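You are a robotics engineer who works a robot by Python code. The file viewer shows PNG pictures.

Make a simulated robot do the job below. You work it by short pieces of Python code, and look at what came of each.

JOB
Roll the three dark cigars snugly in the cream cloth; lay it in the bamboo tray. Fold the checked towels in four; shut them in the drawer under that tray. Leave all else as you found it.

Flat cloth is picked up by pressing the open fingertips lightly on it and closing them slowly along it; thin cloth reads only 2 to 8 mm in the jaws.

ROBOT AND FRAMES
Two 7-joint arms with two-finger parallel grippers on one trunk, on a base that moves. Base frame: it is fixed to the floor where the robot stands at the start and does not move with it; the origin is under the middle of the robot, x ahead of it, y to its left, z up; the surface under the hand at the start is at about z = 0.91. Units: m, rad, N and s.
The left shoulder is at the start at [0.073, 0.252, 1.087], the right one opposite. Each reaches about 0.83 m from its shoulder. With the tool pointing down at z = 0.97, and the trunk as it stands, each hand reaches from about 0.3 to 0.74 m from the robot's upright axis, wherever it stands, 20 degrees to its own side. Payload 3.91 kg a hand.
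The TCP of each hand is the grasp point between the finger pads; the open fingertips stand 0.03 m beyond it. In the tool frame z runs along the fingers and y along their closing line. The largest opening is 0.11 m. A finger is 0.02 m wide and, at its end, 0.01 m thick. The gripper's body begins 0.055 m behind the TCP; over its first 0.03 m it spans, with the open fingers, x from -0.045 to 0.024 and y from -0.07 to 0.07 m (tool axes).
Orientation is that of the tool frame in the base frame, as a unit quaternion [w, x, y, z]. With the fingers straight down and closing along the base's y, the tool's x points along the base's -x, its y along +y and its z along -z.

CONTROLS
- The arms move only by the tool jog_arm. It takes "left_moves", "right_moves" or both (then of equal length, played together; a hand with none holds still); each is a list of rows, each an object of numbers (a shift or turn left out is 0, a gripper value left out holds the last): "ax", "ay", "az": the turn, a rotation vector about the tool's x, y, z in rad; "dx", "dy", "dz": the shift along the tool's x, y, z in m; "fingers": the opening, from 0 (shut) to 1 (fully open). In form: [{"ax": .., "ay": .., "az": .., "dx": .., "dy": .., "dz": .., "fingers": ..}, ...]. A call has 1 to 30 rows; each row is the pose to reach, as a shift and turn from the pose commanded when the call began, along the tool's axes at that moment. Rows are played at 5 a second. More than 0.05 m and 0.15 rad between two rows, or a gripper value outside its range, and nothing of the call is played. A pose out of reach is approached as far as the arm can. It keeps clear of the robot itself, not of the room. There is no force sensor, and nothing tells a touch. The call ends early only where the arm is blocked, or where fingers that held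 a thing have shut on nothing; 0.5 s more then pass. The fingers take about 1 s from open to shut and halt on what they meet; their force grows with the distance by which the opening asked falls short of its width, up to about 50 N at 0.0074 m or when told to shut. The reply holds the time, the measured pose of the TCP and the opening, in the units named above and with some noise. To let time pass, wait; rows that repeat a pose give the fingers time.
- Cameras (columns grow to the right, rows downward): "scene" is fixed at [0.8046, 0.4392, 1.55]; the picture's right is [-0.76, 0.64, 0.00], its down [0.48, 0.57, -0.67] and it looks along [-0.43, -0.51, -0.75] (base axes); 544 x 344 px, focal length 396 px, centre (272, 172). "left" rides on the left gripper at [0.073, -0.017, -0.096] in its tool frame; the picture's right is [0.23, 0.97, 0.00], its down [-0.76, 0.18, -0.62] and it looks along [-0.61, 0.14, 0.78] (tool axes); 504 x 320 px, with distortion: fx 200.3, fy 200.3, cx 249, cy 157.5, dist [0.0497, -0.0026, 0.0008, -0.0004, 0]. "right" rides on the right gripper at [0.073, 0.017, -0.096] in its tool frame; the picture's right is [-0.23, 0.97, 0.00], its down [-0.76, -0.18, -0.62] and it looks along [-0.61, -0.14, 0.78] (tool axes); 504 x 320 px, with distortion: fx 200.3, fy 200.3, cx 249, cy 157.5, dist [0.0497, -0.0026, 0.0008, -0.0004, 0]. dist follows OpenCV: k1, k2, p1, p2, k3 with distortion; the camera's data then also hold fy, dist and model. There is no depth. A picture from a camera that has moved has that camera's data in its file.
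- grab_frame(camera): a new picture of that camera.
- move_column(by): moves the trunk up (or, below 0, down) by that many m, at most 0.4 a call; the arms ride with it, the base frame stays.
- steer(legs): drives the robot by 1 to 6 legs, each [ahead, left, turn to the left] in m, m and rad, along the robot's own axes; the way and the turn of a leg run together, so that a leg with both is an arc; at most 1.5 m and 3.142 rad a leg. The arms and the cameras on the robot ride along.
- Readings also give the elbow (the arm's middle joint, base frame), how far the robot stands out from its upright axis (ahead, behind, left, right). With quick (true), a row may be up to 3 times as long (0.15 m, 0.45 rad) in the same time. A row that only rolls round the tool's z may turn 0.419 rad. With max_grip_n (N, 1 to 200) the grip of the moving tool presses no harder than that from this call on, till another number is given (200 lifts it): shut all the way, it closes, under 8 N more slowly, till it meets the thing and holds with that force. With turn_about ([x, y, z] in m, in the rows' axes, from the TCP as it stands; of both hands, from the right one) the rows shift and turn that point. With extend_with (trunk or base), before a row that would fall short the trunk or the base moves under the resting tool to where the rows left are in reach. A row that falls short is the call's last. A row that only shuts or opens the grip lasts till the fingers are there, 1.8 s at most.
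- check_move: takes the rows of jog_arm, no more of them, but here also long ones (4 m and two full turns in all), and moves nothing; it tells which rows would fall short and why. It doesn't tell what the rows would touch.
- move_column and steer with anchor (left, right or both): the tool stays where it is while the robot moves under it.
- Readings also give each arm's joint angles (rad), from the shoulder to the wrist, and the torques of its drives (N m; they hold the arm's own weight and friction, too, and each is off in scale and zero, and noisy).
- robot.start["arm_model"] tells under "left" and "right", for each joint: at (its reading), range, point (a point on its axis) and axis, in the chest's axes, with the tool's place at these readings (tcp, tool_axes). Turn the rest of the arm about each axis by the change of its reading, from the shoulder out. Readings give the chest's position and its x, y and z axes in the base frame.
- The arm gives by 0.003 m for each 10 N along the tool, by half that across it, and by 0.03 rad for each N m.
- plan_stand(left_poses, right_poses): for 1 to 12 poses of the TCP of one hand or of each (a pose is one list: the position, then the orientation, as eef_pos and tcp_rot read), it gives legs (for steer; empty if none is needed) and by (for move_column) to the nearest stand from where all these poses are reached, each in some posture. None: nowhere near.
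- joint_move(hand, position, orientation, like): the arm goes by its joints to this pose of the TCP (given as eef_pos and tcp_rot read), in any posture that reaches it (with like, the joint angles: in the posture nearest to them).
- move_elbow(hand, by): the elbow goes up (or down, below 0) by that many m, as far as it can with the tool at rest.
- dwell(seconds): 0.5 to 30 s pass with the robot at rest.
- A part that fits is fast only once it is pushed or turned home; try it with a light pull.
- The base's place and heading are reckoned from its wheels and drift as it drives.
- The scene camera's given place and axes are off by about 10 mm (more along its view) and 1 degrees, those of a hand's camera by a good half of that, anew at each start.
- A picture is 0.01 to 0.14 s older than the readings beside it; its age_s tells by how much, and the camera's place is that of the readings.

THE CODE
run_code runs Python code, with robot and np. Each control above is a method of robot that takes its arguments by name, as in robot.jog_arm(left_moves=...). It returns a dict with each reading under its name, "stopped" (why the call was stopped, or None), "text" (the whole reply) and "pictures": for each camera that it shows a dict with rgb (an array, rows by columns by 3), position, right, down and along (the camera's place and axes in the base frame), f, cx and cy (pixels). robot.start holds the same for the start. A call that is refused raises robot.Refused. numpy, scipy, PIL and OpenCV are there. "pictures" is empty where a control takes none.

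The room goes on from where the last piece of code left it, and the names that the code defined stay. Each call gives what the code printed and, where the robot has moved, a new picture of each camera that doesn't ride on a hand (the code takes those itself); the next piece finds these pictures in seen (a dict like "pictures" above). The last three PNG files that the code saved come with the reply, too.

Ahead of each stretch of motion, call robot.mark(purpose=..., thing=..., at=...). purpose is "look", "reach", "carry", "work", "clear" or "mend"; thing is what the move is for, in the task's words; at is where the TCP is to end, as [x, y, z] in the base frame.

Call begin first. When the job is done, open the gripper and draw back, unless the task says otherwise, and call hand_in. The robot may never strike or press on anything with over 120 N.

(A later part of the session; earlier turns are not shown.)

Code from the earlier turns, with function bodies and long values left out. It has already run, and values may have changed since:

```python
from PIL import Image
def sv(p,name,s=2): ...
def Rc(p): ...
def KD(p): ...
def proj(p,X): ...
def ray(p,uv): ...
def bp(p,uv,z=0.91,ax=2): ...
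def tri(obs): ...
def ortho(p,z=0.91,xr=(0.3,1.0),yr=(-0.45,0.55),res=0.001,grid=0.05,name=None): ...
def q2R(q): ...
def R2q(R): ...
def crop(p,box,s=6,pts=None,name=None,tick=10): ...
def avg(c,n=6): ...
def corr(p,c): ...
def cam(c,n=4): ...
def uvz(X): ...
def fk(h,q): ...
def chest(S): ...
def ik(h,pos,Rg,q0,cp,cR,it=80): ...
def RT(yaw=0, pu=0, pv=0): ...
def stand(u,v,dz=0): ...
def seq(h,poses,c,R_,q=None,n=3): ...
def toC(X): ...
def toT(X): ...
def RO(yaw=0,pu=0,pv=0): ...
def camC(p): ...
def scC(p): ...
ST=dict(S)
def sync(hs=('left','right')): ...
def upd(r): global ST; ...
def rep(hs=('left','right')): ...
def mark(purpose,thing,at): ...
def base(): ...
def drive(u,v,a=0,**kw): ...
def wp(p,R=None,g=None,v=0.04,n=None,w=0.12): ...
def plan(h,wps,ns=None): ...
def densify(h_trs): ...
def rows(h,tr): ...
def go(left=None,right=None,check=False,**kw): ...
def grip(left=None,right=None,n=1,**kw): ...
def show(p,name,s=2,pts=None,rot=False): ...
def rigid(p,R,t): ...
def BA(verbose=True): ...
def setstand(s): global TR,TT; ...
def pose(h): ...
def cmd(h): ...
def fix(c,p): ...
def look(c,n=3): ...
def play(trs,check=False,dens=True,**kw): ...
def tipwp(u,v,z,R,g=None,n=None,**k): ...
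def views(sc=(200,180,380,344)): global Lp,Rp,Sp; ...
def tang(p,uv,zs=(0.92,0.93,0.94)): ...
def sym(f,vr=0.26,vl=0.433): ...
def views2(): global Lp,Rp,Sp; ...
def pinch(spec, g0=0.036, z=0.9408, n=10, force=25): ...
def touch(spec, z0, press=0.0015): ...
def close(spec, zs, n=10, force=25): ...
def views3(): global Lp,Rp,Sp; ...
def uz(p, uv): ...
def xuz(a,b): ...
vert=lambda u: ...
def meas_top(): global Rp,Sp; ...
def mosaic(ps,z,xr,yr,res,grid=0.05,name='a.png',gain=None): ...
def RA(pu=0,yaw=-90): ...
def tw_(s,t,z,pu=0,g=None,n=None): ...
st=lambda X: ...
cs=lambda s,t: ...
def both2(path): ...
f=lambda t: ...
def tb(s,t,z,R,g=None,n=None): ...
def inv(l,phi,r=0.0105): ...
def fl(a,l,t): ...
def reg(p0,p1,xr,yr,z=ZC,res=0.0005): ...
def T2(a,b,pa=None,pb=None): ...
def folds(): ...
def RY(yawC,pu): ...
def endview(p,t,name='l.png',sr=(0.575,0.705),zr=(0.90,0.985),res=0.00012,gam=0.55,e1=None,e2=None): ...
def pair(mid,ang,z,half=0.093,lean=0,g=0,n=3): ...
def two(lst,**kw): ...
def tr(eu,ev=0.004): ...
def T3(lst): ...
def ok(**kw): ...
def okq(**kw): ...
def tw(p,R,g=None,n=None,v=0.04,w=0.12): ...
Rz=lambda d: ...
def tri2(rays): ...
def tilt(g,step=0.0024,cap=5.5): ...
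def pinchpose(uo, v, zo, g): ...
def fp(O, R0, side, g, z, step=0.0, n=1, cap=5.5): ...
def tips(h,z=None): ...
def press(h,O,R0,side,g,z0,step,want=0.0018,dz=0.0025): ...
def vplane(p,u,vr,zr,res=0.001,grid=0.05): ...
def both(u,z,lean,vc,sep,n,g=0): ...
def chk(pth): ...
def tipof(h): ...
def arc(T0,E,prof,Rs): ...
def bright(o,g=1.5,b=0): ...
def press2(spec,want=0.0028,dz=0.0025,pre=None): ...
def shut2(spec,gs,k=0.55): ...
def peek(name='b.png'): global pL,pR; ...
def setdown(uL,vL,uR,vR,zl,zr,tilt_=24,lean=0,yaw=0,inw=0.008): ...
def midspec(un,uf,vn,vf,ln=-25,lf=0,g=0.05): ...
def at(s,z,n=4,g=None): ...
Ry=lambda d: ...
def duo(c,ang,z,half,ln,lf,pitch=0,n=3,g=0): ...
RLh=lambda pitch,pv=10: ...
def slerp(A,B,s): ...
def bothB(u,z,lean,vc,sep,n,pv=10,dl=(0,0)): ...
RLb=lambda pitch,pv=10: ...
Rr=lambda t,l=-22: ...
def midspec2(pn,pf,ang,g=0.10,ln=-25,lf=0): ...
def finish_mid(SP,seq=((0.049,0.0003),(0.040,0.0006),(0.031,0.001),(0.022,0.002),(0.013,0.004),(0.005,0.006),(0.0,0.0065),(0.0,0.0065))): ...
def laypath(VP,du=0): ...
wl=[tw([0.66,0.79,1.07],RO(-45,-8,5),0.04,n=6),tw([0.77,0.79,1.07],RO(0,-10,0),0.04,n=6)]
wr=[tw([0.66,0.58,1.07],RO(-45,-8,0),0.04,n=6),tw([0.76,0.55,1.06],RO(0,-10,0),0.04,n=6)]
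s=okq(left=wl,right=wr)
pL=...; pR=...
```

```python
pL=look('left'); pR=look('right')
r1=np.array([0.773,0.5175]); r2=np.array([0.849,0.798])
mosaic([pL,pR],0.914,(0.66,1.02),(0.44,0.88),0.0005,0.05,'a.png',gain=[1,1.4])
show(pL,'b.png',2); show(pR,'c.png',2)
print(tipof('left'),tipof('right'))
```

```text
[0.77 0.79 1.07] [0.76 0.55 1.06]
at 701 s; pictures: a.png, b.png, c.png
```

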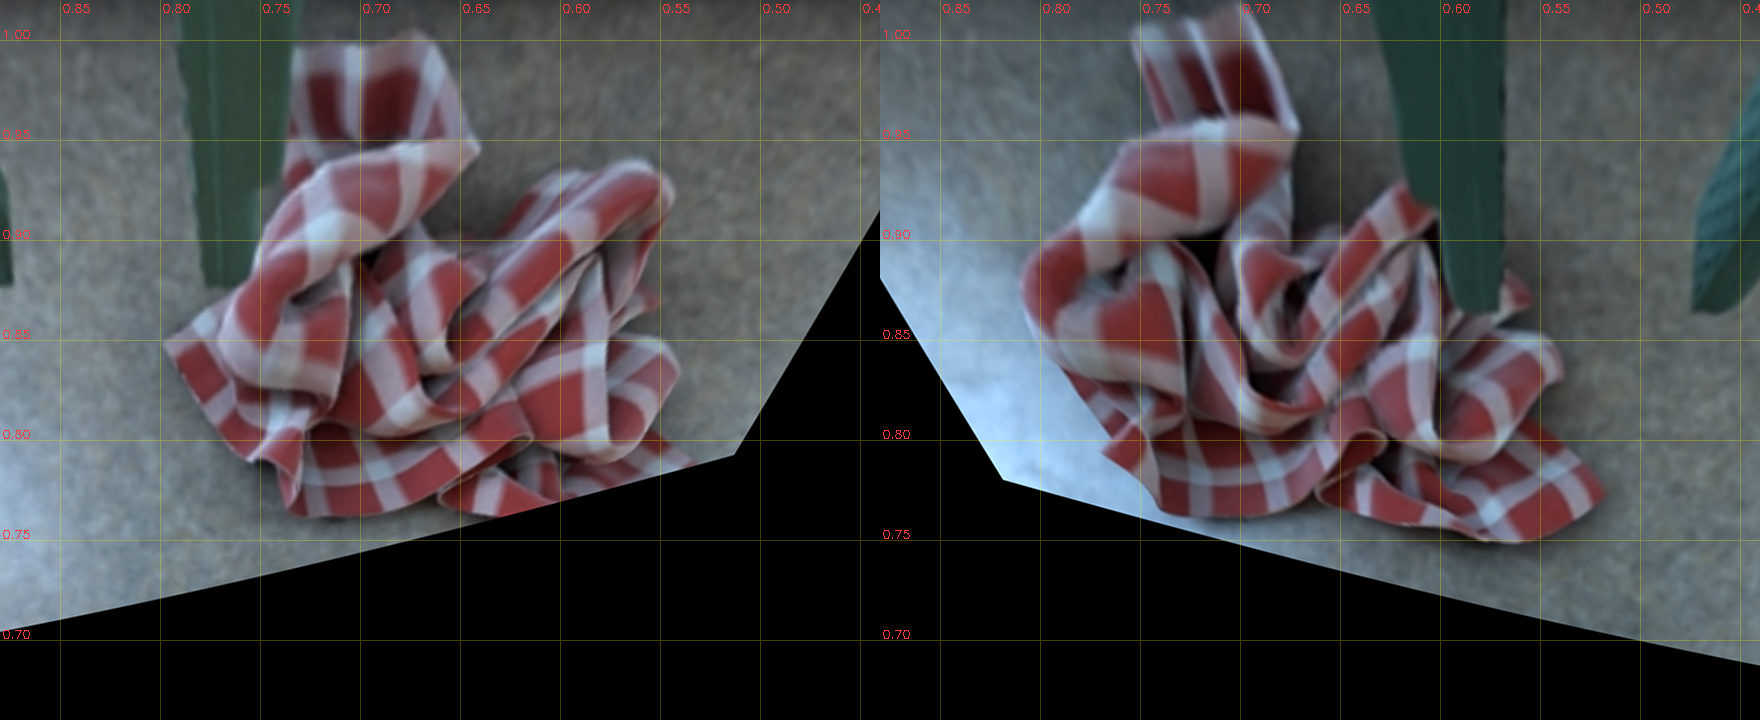

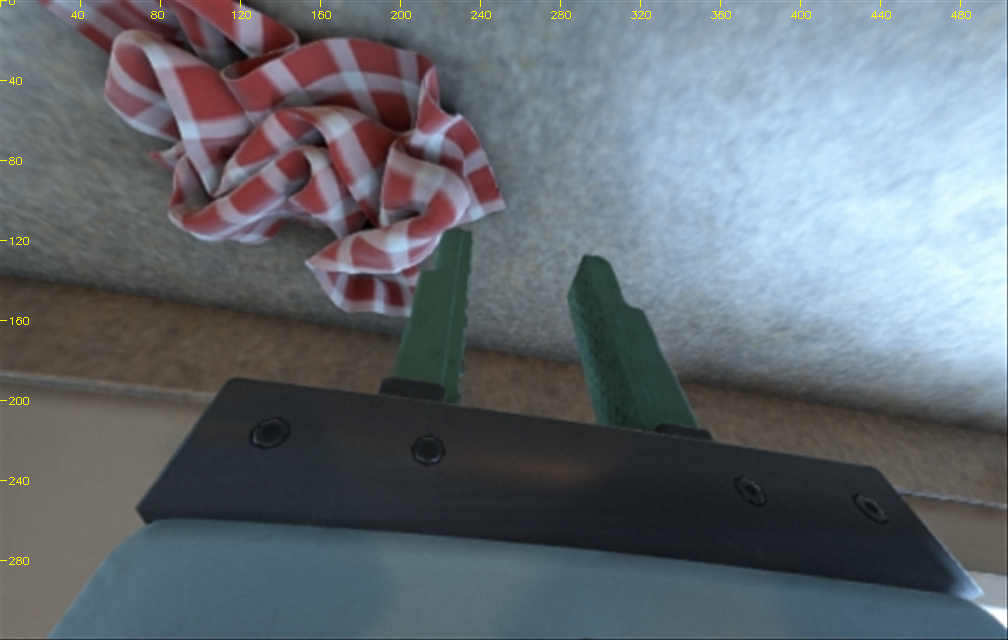

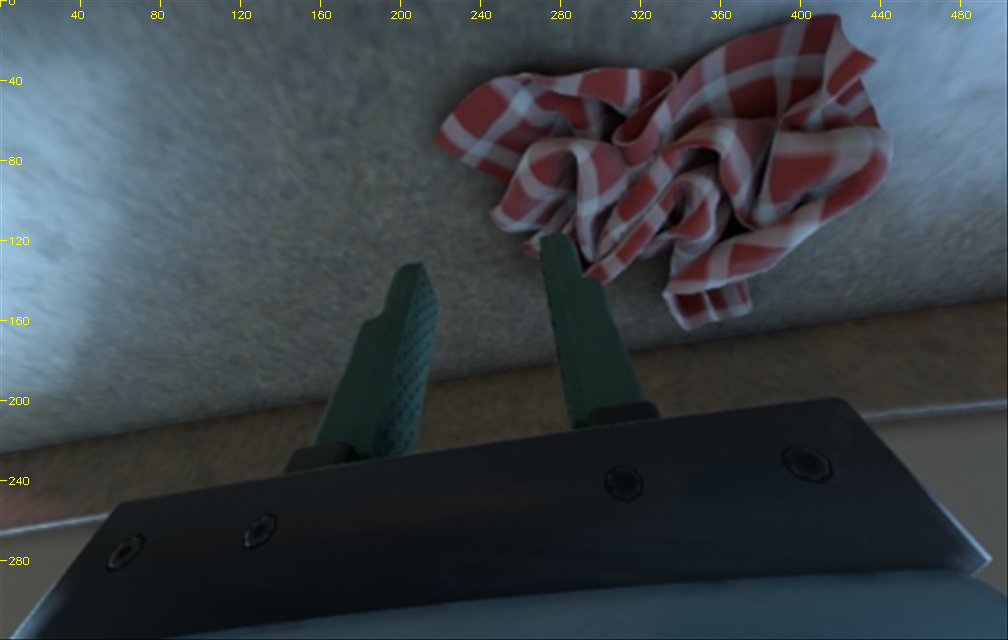

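```python
eR=np.array([-0.617,0.787]); iR=np.array([0.787,0.617])
eL=np.array([-0.824,-0.566]); iL=np.array([0.566,-0.824])
for yr in (15,20,25,30):
  for lr in (-15,-22):
    SP={'left':dict(O=r2+0.018*eL+0.016*iL,R=Rz(-56)@RO(0,-28,0),side=1,g=0.038,z=0.9095,step=-0.0002),
        'right':dict(O=r1+0.018*eR+0.015*iR,R=Rz(yr)@RO(0,lr,0),side=-1,g=0.038,z=0.9125,step=0.0002)}
    print(yr,lr,okq(left=[at(SP['left'],0.96,6),at(SP['left'],0.909,3)],right=[at(SP['right'],0.96,6),at(SP['right'],0.909,3)]))
print(ST['left_joint_pos'] if 'left_joint_pos' in ST else list(ST.keys()))
```

```text
15 -15 OK
15 -22 OK
20 -15 OK
20 -22 OK
25 -15 OK
25 -22 OK
30 -15 OK
30 -22 OK
['stopped', 'text', 'clock', 'left_eef_pos', 'left_tcp_rot', 'left_finger_gap', 'left_joint angles', 'left_joint torques', 'left_elbow', 'right_eef_pos', 'right_tcp_rot', 'right_finger_gap', 'right_joint angles', 'right_joint torques', 'right_elbow', 'trunk travel left (down, up)', 'robot x, y, heading', 'stands out', 'chest position', 'chest axes', 'pictures', 'arm_model', "left joints allow a turn about the tool's z of", "right joints allow a turn about the tool's z of", 'left hand out of reach, approached as far as the arm can', 'stopped in row 7 (right hand)', 'stopped in row 6 (right hand)']
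at 701 s; pictures: scene
```

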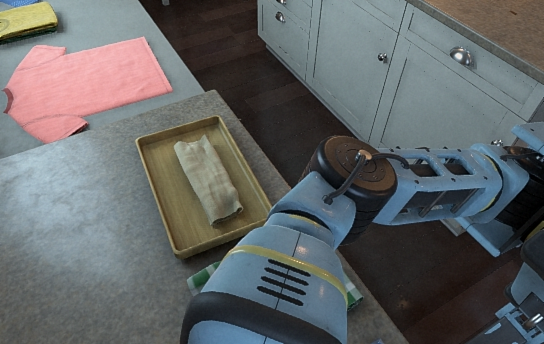

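```python
SP={'left':dict(O=r2+0.018*eL+0.016*iL,R=Rz(-56)@RO(0,-28,0),side=1,g=0.038,z=0.9095,step=-0.0002),
    'right':dict(O=r1+0.018*eR+0.015*iR,R=Rz(22)@RO(0,-17,0),side=-1,g=0.038,z=0.9125,step=0.0002)}
mark('reach','red checked towel (two corners)',[0.83,0.77,0.94])
sL=dict(SP['left']); sL['O']=sL['O']-iL*0.02
go(left=[at(sL,0.95,9)],right=[at(SP['right'],0.945,9)])
pL=look('left'); pR=look('right')
o1=bright(crop(pR,(160,50,340,200),4,pts=proj(pR,tips('right',0.914))),1.4); o2=crop(pL,(170,50,350,200),4,pts=proj(pL,tips('left',0.914)+np.r_[iL*0.02,0])); Image.fromarray(np.concatenate([o1,o2],1)).save('b.png')
a1=ortho(pL,0.914,(0.77,0.89),(0.71,0.83),0.0002,0.02); q=dict(pR); q['rgb']=np.clip(pR['rgb']*1.4,0,255); a2=ortho(q,0.914,(0.72,0.84),(0.49,0.61),0.0002,0.02)
Image.fromarray(np.concatenate([a1,a2],1)).save('a.png')
print(ST['text'])
```

```text
clock: 702.9
left_eef_pos: [0.9453, 0.6298, 0.9777]
left_tcp_rot: [0.203, 0.534, 0.81, -0.132]
left_finger_gap: 0.0391
left_joint angles: [2.131, 0.375, -1.395, 1.026, 1.649, -1.272, -0.34]
left_joint torques: [21.65, -1.15, 6.94, 1.19, 0.04, 0.52, 0.06]
left_elbow: [0.6842, 0.9172, 1.096]
right_eef_pos: [0.8513, 0.4012, 0.9793]
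right_tcp_rot: [0.147, -0.095, 0.984, 0.013]
right_finger_gap: 0.0394
right_joint angles: [2.295, 0.429, -1.642, 1.297, -1.55, 1.36, -2.649]
right_joint torques: [21.4, -0.35, 7.47, -1.46, -0.09, 0.02, 0.07]
right_elbow: [0.5389, 0.223, 1.14]
left joints allow a turn about the tool's z of: [2.618, -3.316]
right joints allow a turn about the tool's z of: [5.585, -0.349]
trunk travel left (down, up): [-0.348, 0.166]
robot x, y, heading: [0.2292, 0.6553, -0.189]
stands out: [0.75, 0.31, 0.42, 0.43]
chest position: [0.2867, 0.642, 1.0944]
chest axes: [[0.8427, -0.1639, -0.5129], [0.1908, 0.9816, -0.0001], [0.5035, -0.0978, 0.8585]]
at 703 s; pictures: scene, b.png, a.png
```

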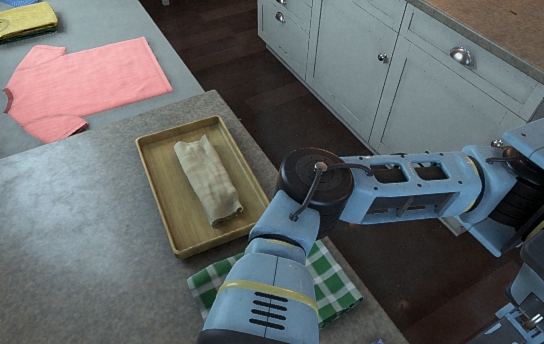

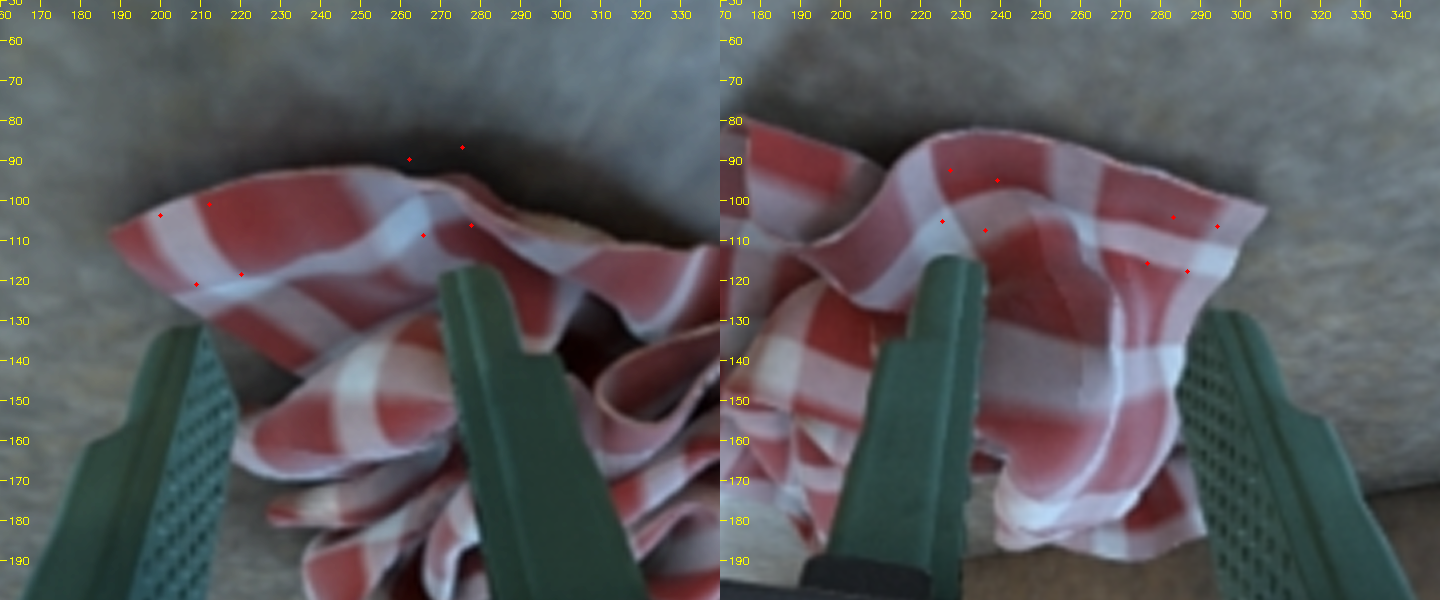

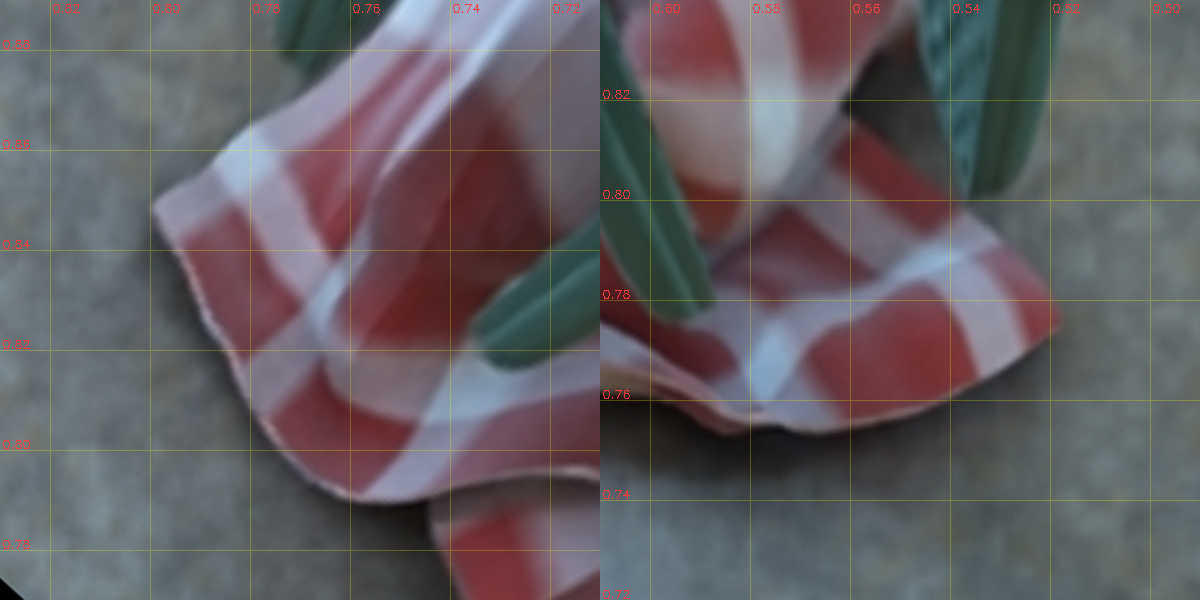

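```python
SP['right']['O']=SP['right']['O']+np.array([0.001,0.002])
mark('work','red checked towel (pinch two corners)',[0.83,0.77,0.91])
press2(SP,want=0.003)
shut2(SP,[0.034,0.030,0.026,0.022,0.018])
peek()
```

```text
left z 0.9095 give -0.8
right z 0.9125 give 1.2
left z 0.9070 give 0.8
right z 0.9100 give 3.6
left z 0.9045 give 3.1
{'left': 0.0174, 'right': 0.0168}
at 708 s; pictures: scene, b.png
```

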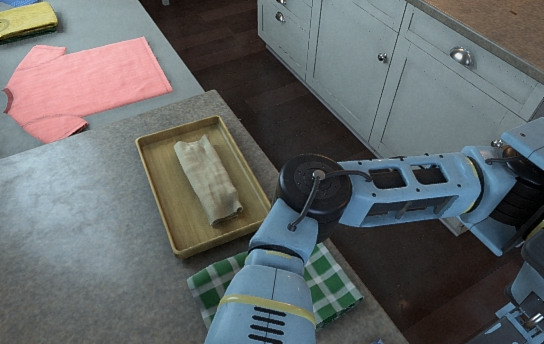

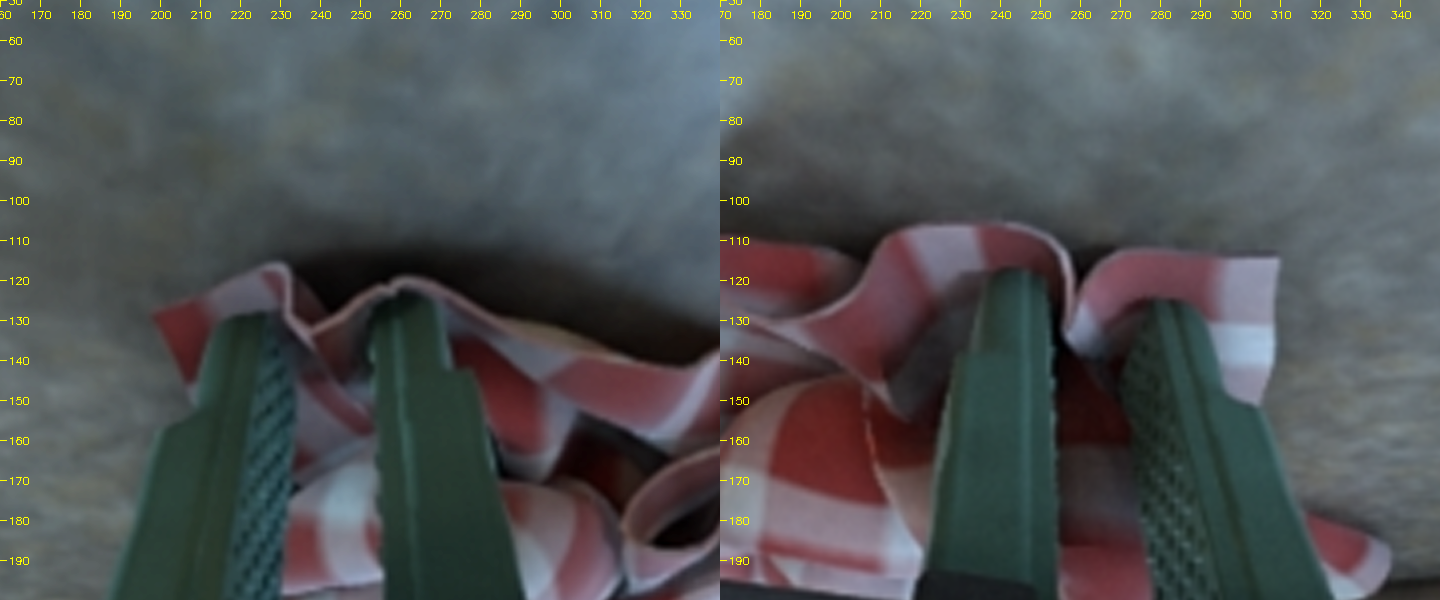

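```python
pL=look('left',6)
o=crop(pL,(190,90,320,200),9); o=(255*(o/255.)**0.6).astype(np.uint8); Image.fromarray(o).save('a.png')
show(pL,'b.png',2)
```

```text
at 708 s; pictures: a.png, b.png
```

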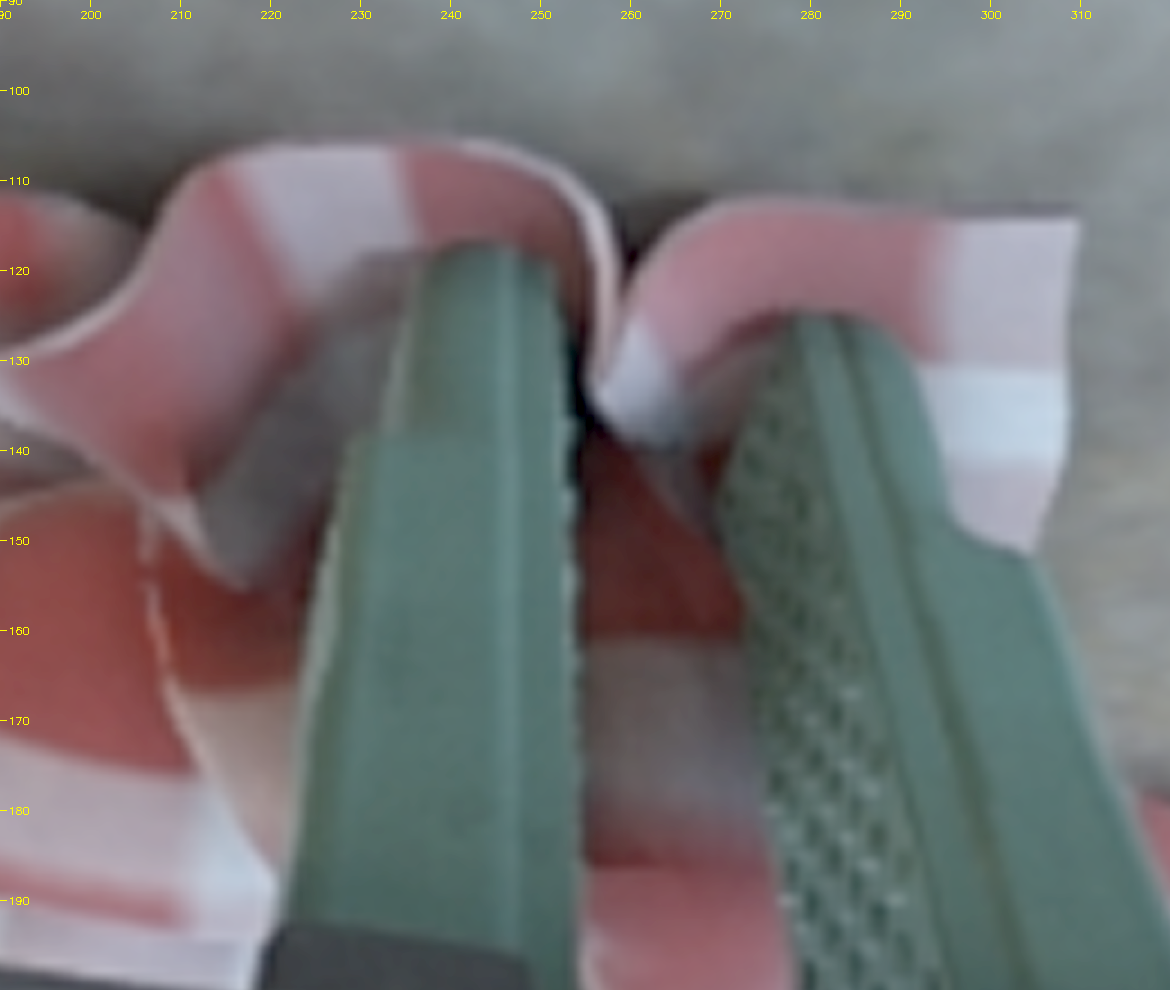

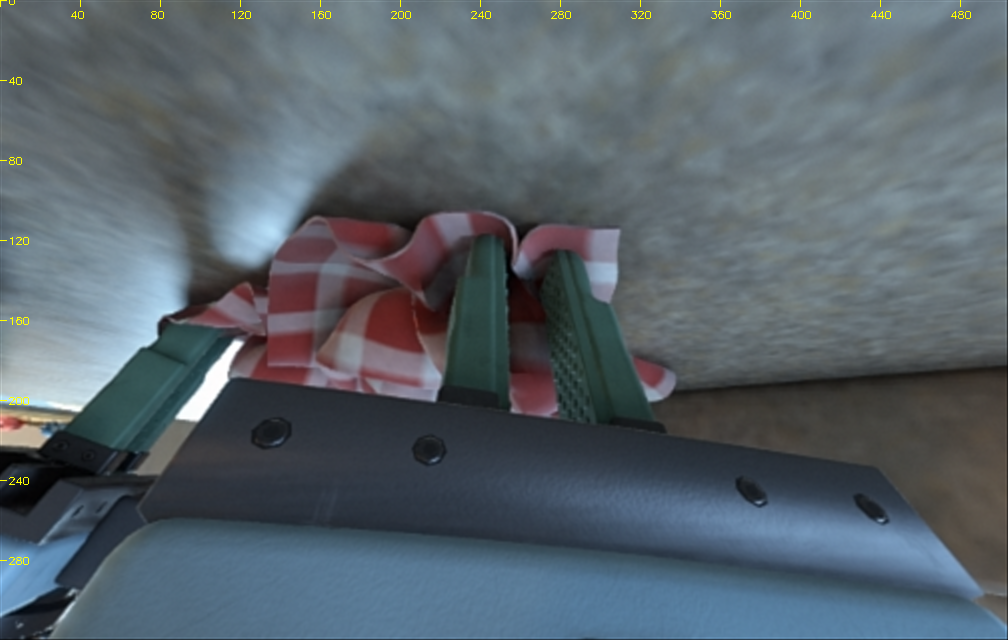

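```python
shut2(SP,[0.014,0.010,0.006,0.003,0.0,0.0])
mark('carry','red checked towel',[0.72,0.85,1.32])
tl,tr_=tipof('left'),tipof('right')
go(left=[tw(tl+np.array([-0.012,0.012,0.05]),SP['left']['R'],0,n=3)],right=[tw(tr_+np.array([-0.005,-0.003,0.05]),Rz(18)@RO(0,-20,0),0,n=3)])
print(ST['left_finger_gap'],ST['right_finger_gap']); peek()
```

```text
{'left': 0.0026, 'right': 0.0023}
0.0026 0.0023
at 711 s; pictures: scene, b.png
```

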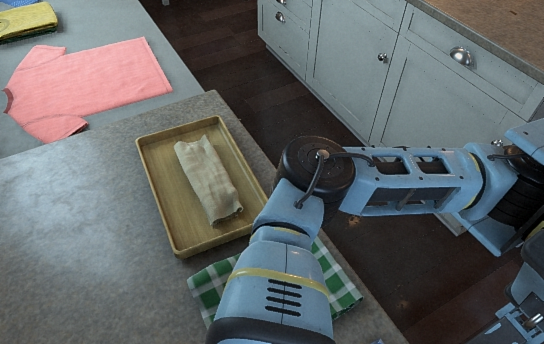

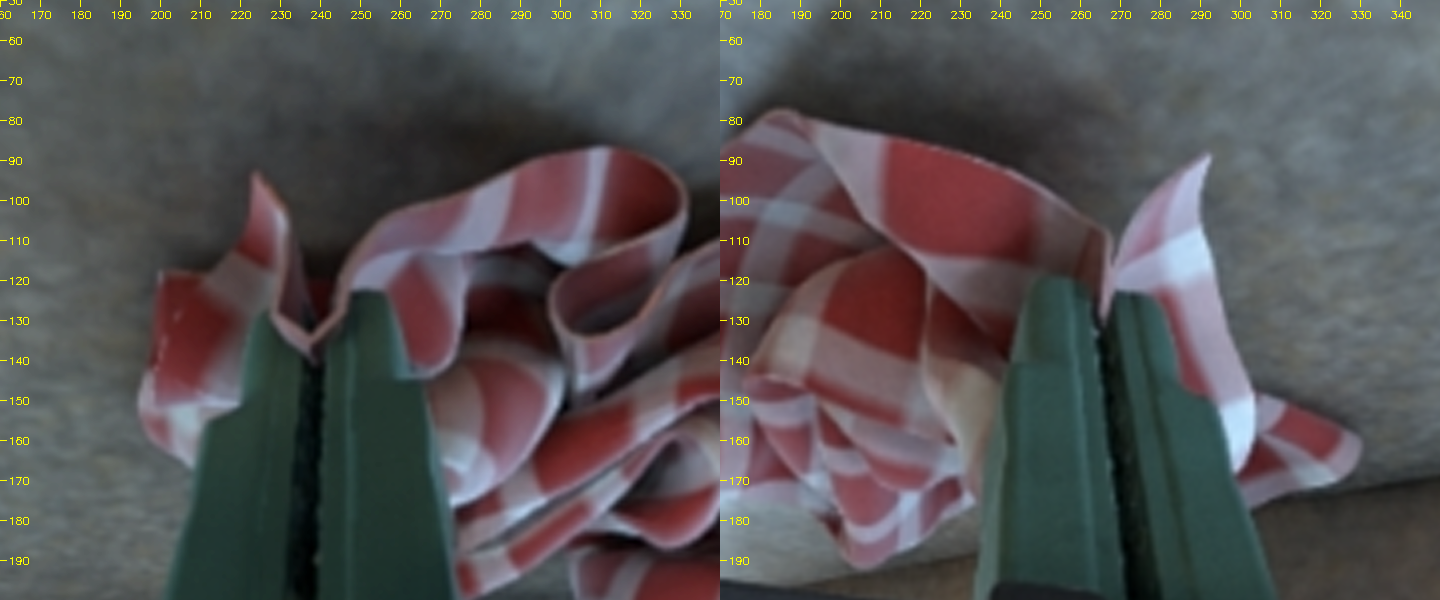

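```python
Lp=[tw([0.80,0.81,1.08],Rz(-35)@RO(0,-32,0),0,n=4),tw([0.785,0.845,1.2],Rz(-14)@RO(0,-37,0),0,n=4),tw([0.76,0.865,1.325],RO(0,-42,0),0,n=5)]
Rp=[tw([0.775,0.535,1.08],Rz(10)@RO(0,-28,0),0,n=4),tw([0.78,0.515,1.2],Rz(4)@RO(0,-36,0),0,n=4),tw([0.76,0.505,1.325],RO(0,-42,0),0,n=5)]
print(okq(left=Lp,right=Rp))
go(left=Lp,right=Rp)
print(ST['left_finger_gap'],ST['right_finger_gap'])
pL=look('left'); pR=look('right'); pS=look('scene')
Image.fromarray(np.concatenate([np.asarray(pL['rgb'])[::-1,::-1],bright(np.asarray(pR['rgb']),1.3)[::-1,::-1]],1).astype(np.uint8)).resize((1814,576),Image.BICUBIC).save('b.png')
```

```text
OK
0.0023 0.0023
at 716 s; pictures: scene, b.png
```

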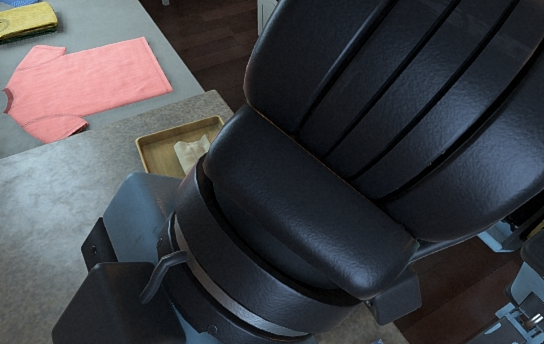

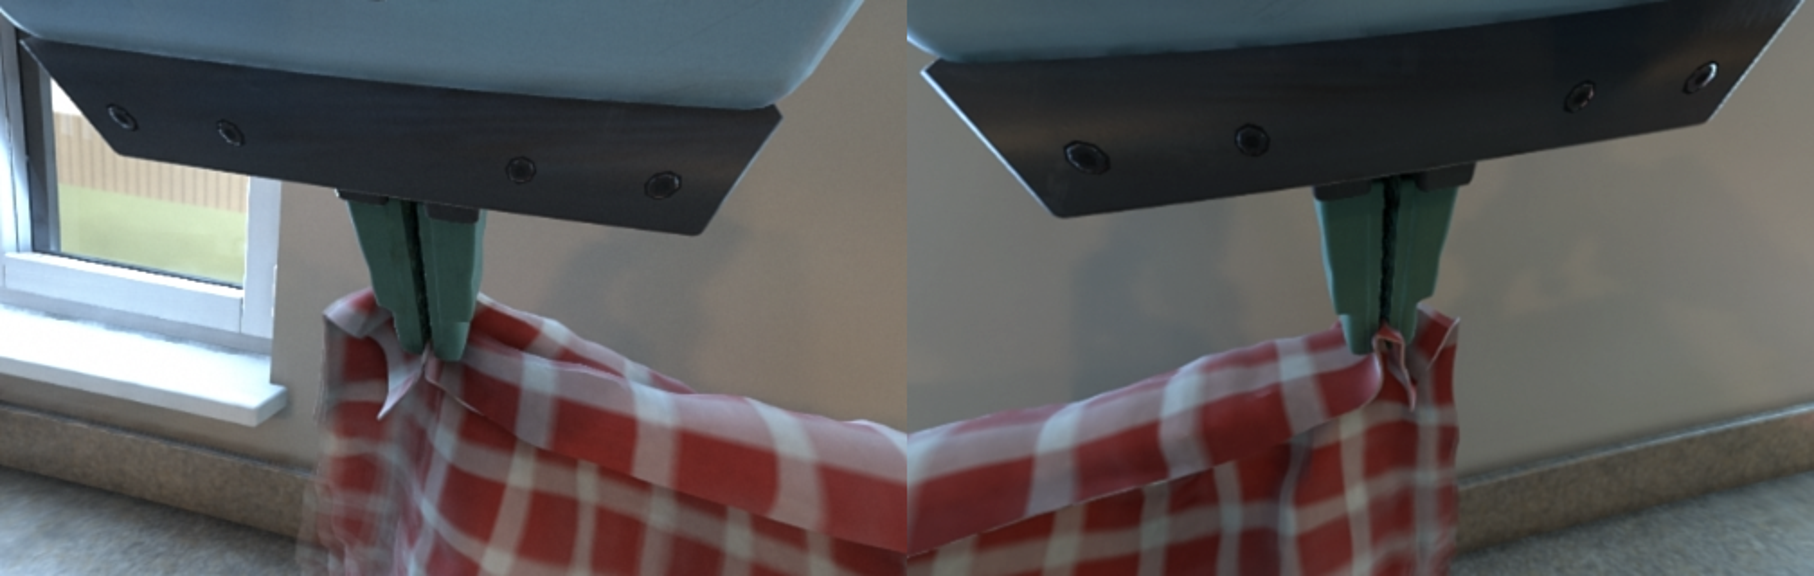

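```python
pL=look('left'); pR=look('right')
a=vplane(pL,0.765,(0.42,0.95),(0.92,1.38),0.0006); b=vplane(pR,0.765,(0.42,0.95),(0.92,1.38),0.0006)
Image.fromarray(np.concatenate([a,bright(b,1.3)],1)).save('a.png')
```

```text
at 717 s; pictures: a.png
```

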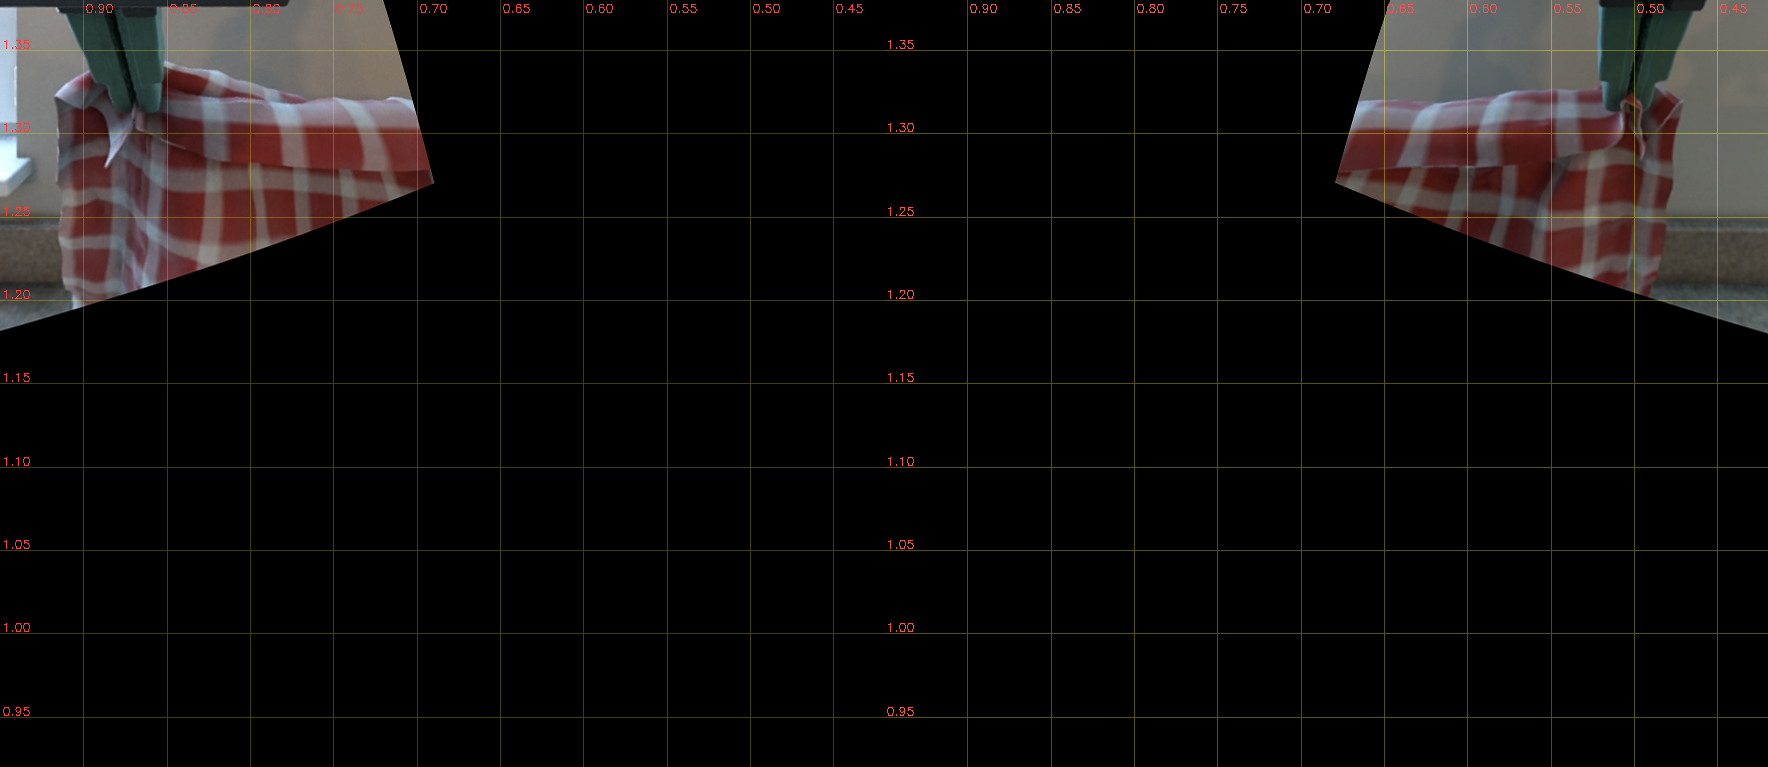

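```python
mark('carry','red checked towel',[0.555,1.12,1.325])
drive(-0.105,0.94,0)
VC=0.94; sep=0.36
print(tipof('left'),tipof('right'))
P1=[(0.38,1.285,-14,6),(0.368,1.17,-6,4),(0.372,1.06,-2,4),(0.46,1.03,-4,4),(0.57,1.035,-14,4),(0.65,1.055,-26,4)]
P2=[(0.695,1.06,-34,3),(0.635,1.005,-22,3),(0.565,0.958,-6,4)]
pth1=[both(u,z,l,VC,sep,n) for u,z,l,n in P1]; pth2=[both(u,z,l,VC,sep,n) for u,z,l,n in P2]
print(chk(pth1))
```

```text
base [-0.1032  0.9341 -0.0027]
[0.5537 1.1183 1.324 ] [0.5536 0.7589 1.3249]
OK
at 721 s; pictures: scene
```

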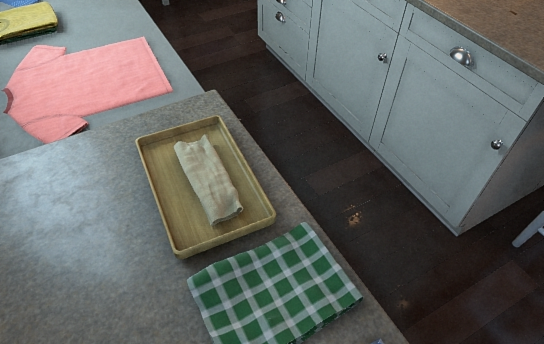

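```python
mark('work','red checked towel (first fold)',[0.65,1.12,1.055])
go(left=[a for a,b in pth1],right=[b for a,b in pth1])
print(ST['left_finger_gap'],ST['right_finger_gap'])
pL=look('left'); pR=look('right')
Image.fromarray(np.concatenate([np.asarray(pL['rgb'])[::-1,::-1],bright(np.asarray(pR['rgb']),1.3)[::-1,::-1]],1).astype(np.uint8)).resize((1814,576),Image.BICUBIC).save('b.png')
mosaic([pL,pR],0.914,(0.38,0.80),(0.62,1.25),0.0007,0.05,'a.png',gain=[1,1.3])
```

```text
0.0023 0.0023
at 727 s; pictures: scene, b.png, a.png
```

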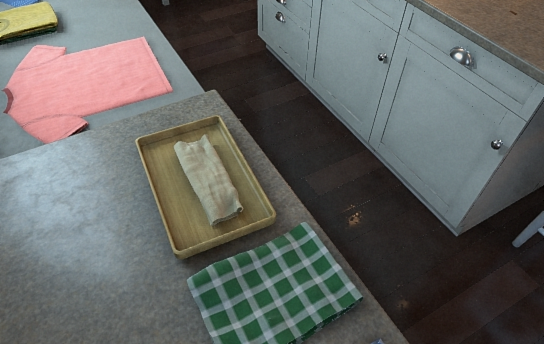

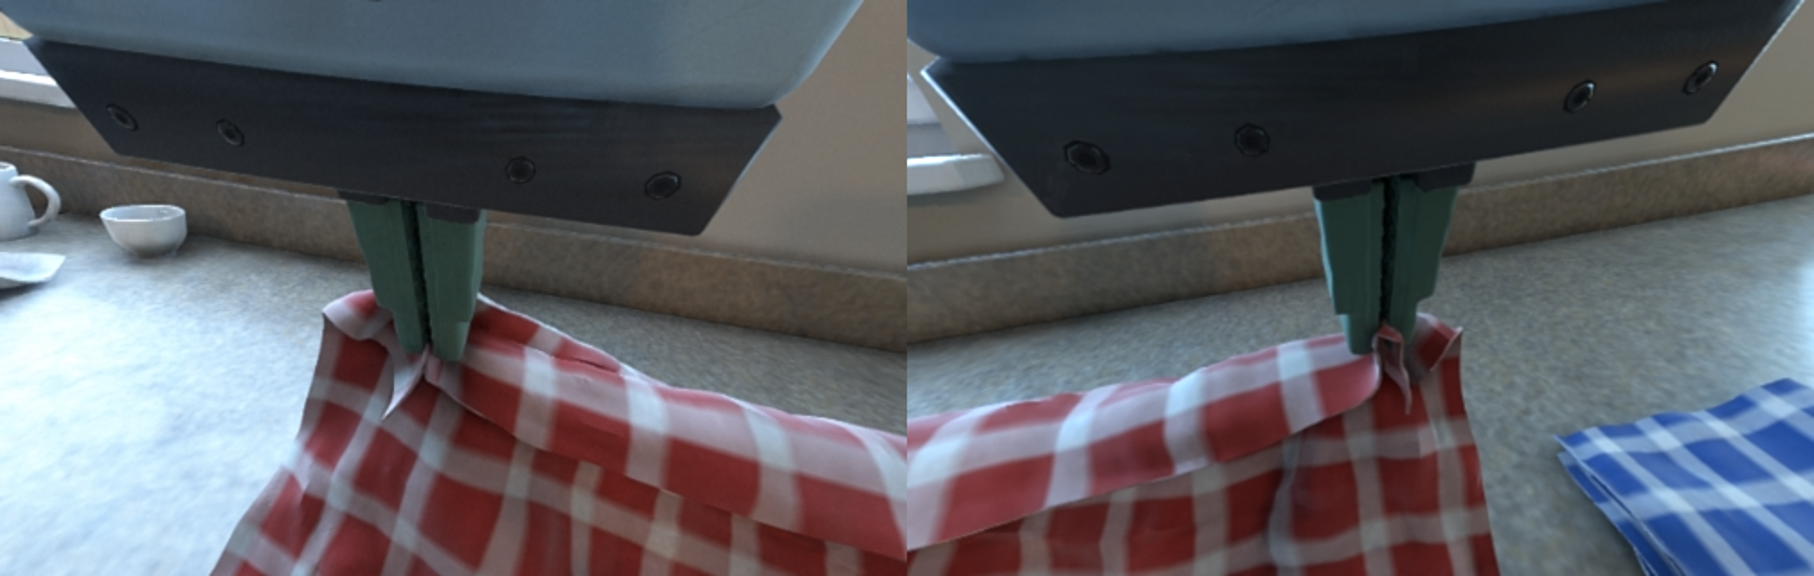

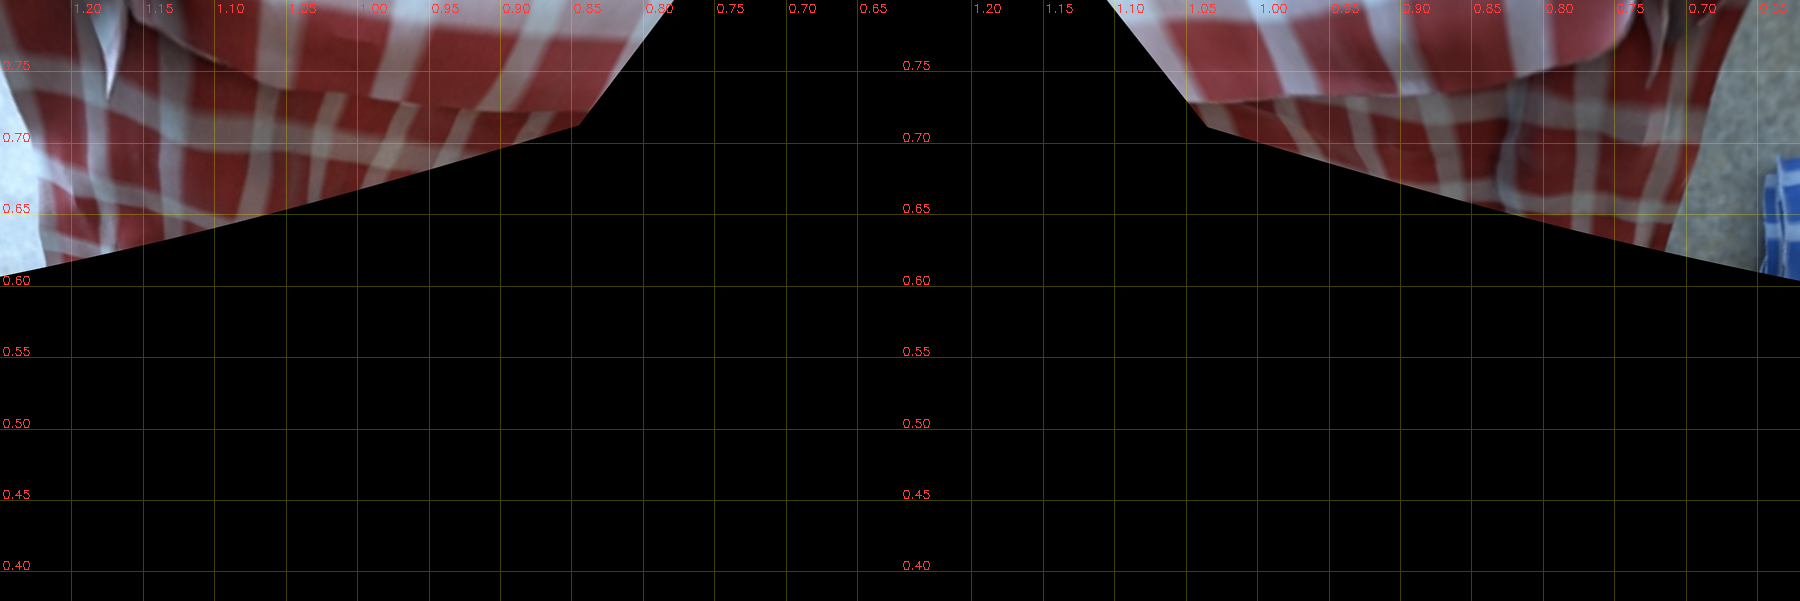

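```python
print(chk(pth2))
mark('work','red checked towel (first fold)',[0.565,1.12,0.958])
go(left=[a for a,b in pth2],right=[b for a,b in pth2])
print(ST['left_finger_gap'],ST['right_finger_gap'])
pL=look('left'); pR=look('right')
Image.fromarray(np.concatenate([np.asarray(pL['rgb'])[::-1,::-1],bright(np.asarray(pR['rgb']),1.3)[::-1,::-1]],1).astype(np.uint8)).resize((1814,576),Image.BICUBIC).save('b.png')
mosaic([pL,pR],0.914,(0.38,0.80),(0.62,1.25),0.0007,0.05,'a.png',gain=[1,1.3])
```

```text
OK
0.0023 0.0023
at 730 s; pictures: scene, b.png, a.png
```

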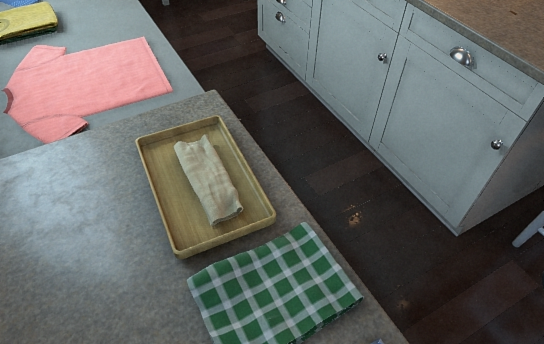

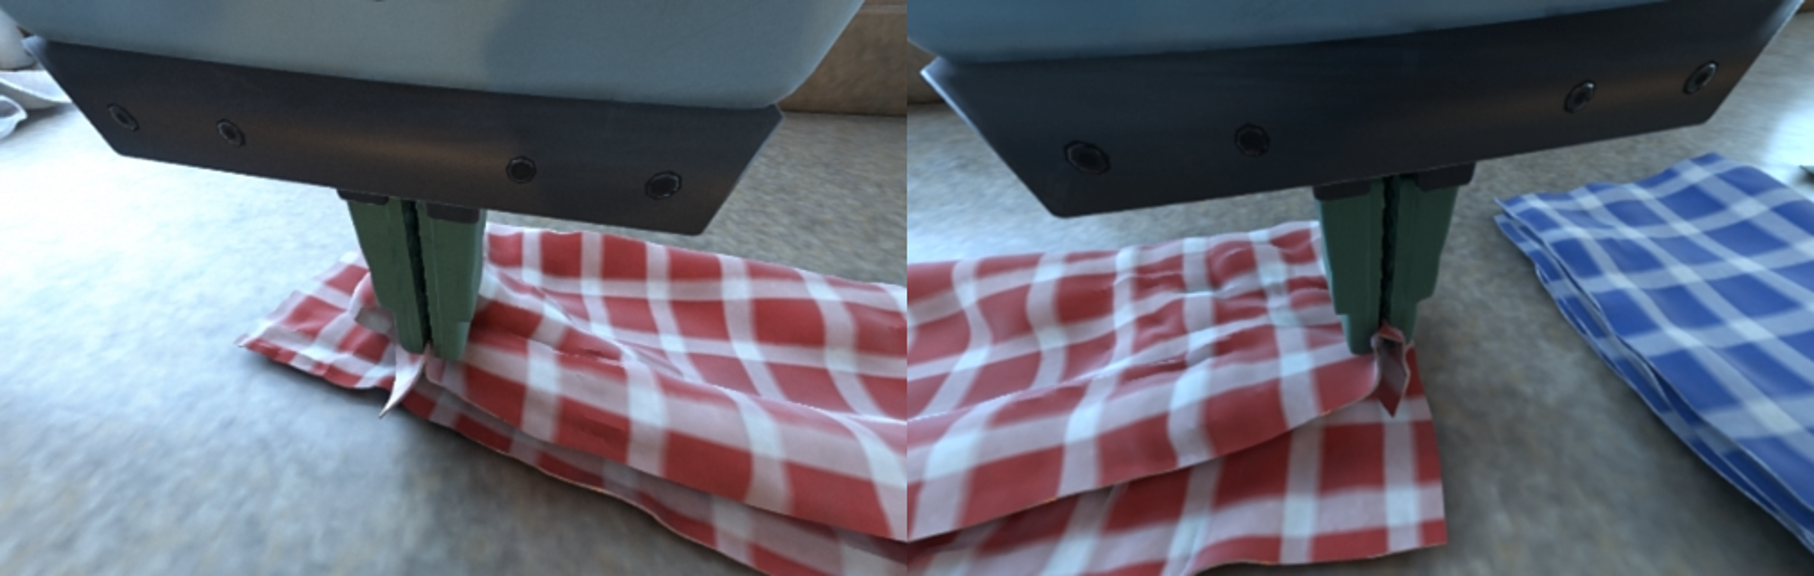

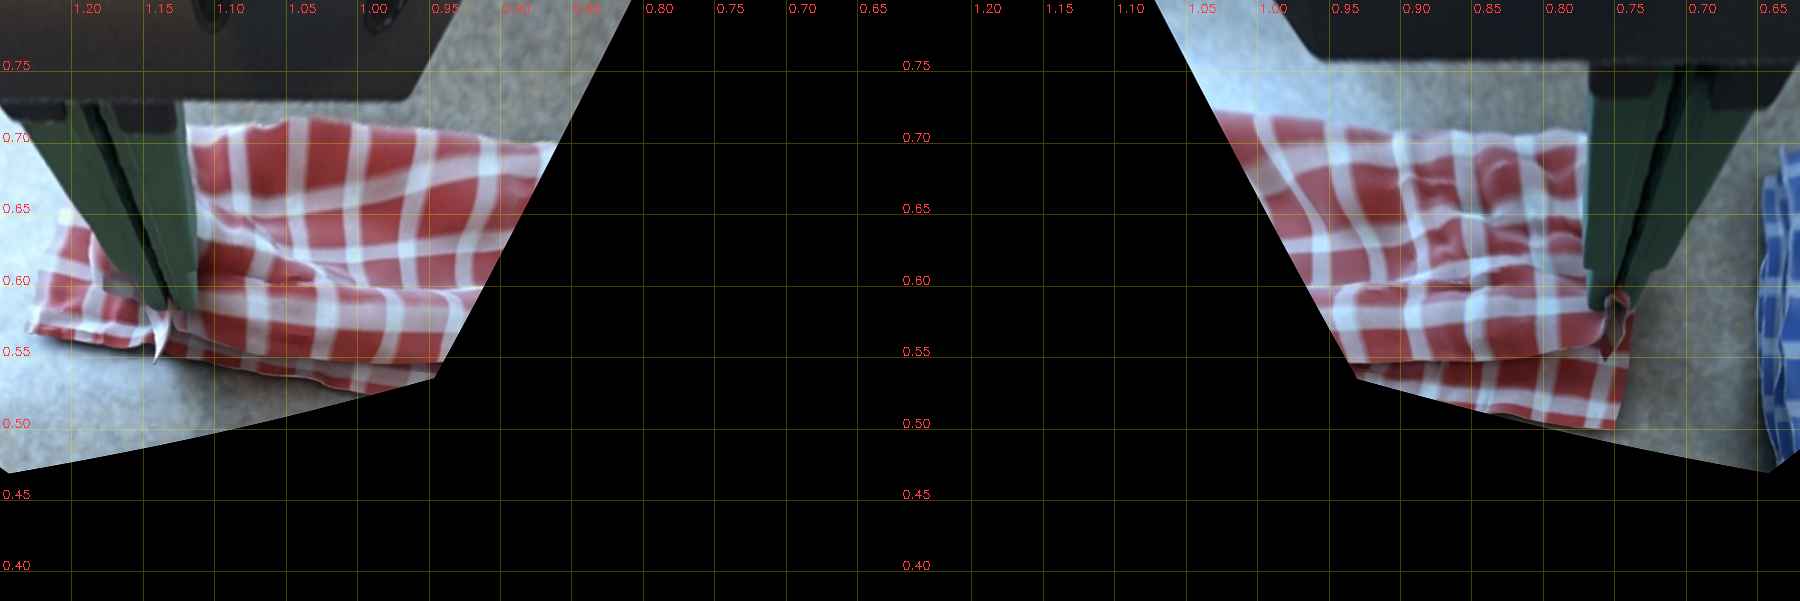

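```python
pL=look('left',5); pR=look('right',5)
a=crop(pL,(0,0,400,220),4); Image.fromarray(a[::-1,::-1]).save('a.png')
b=bright(crop(pR,(160,0,504,220),4),1.25); Image.fromarray(b[::-1,::-1]).save('b.png')
```

```text
at 730 s; pictures: a.png, b.png
```

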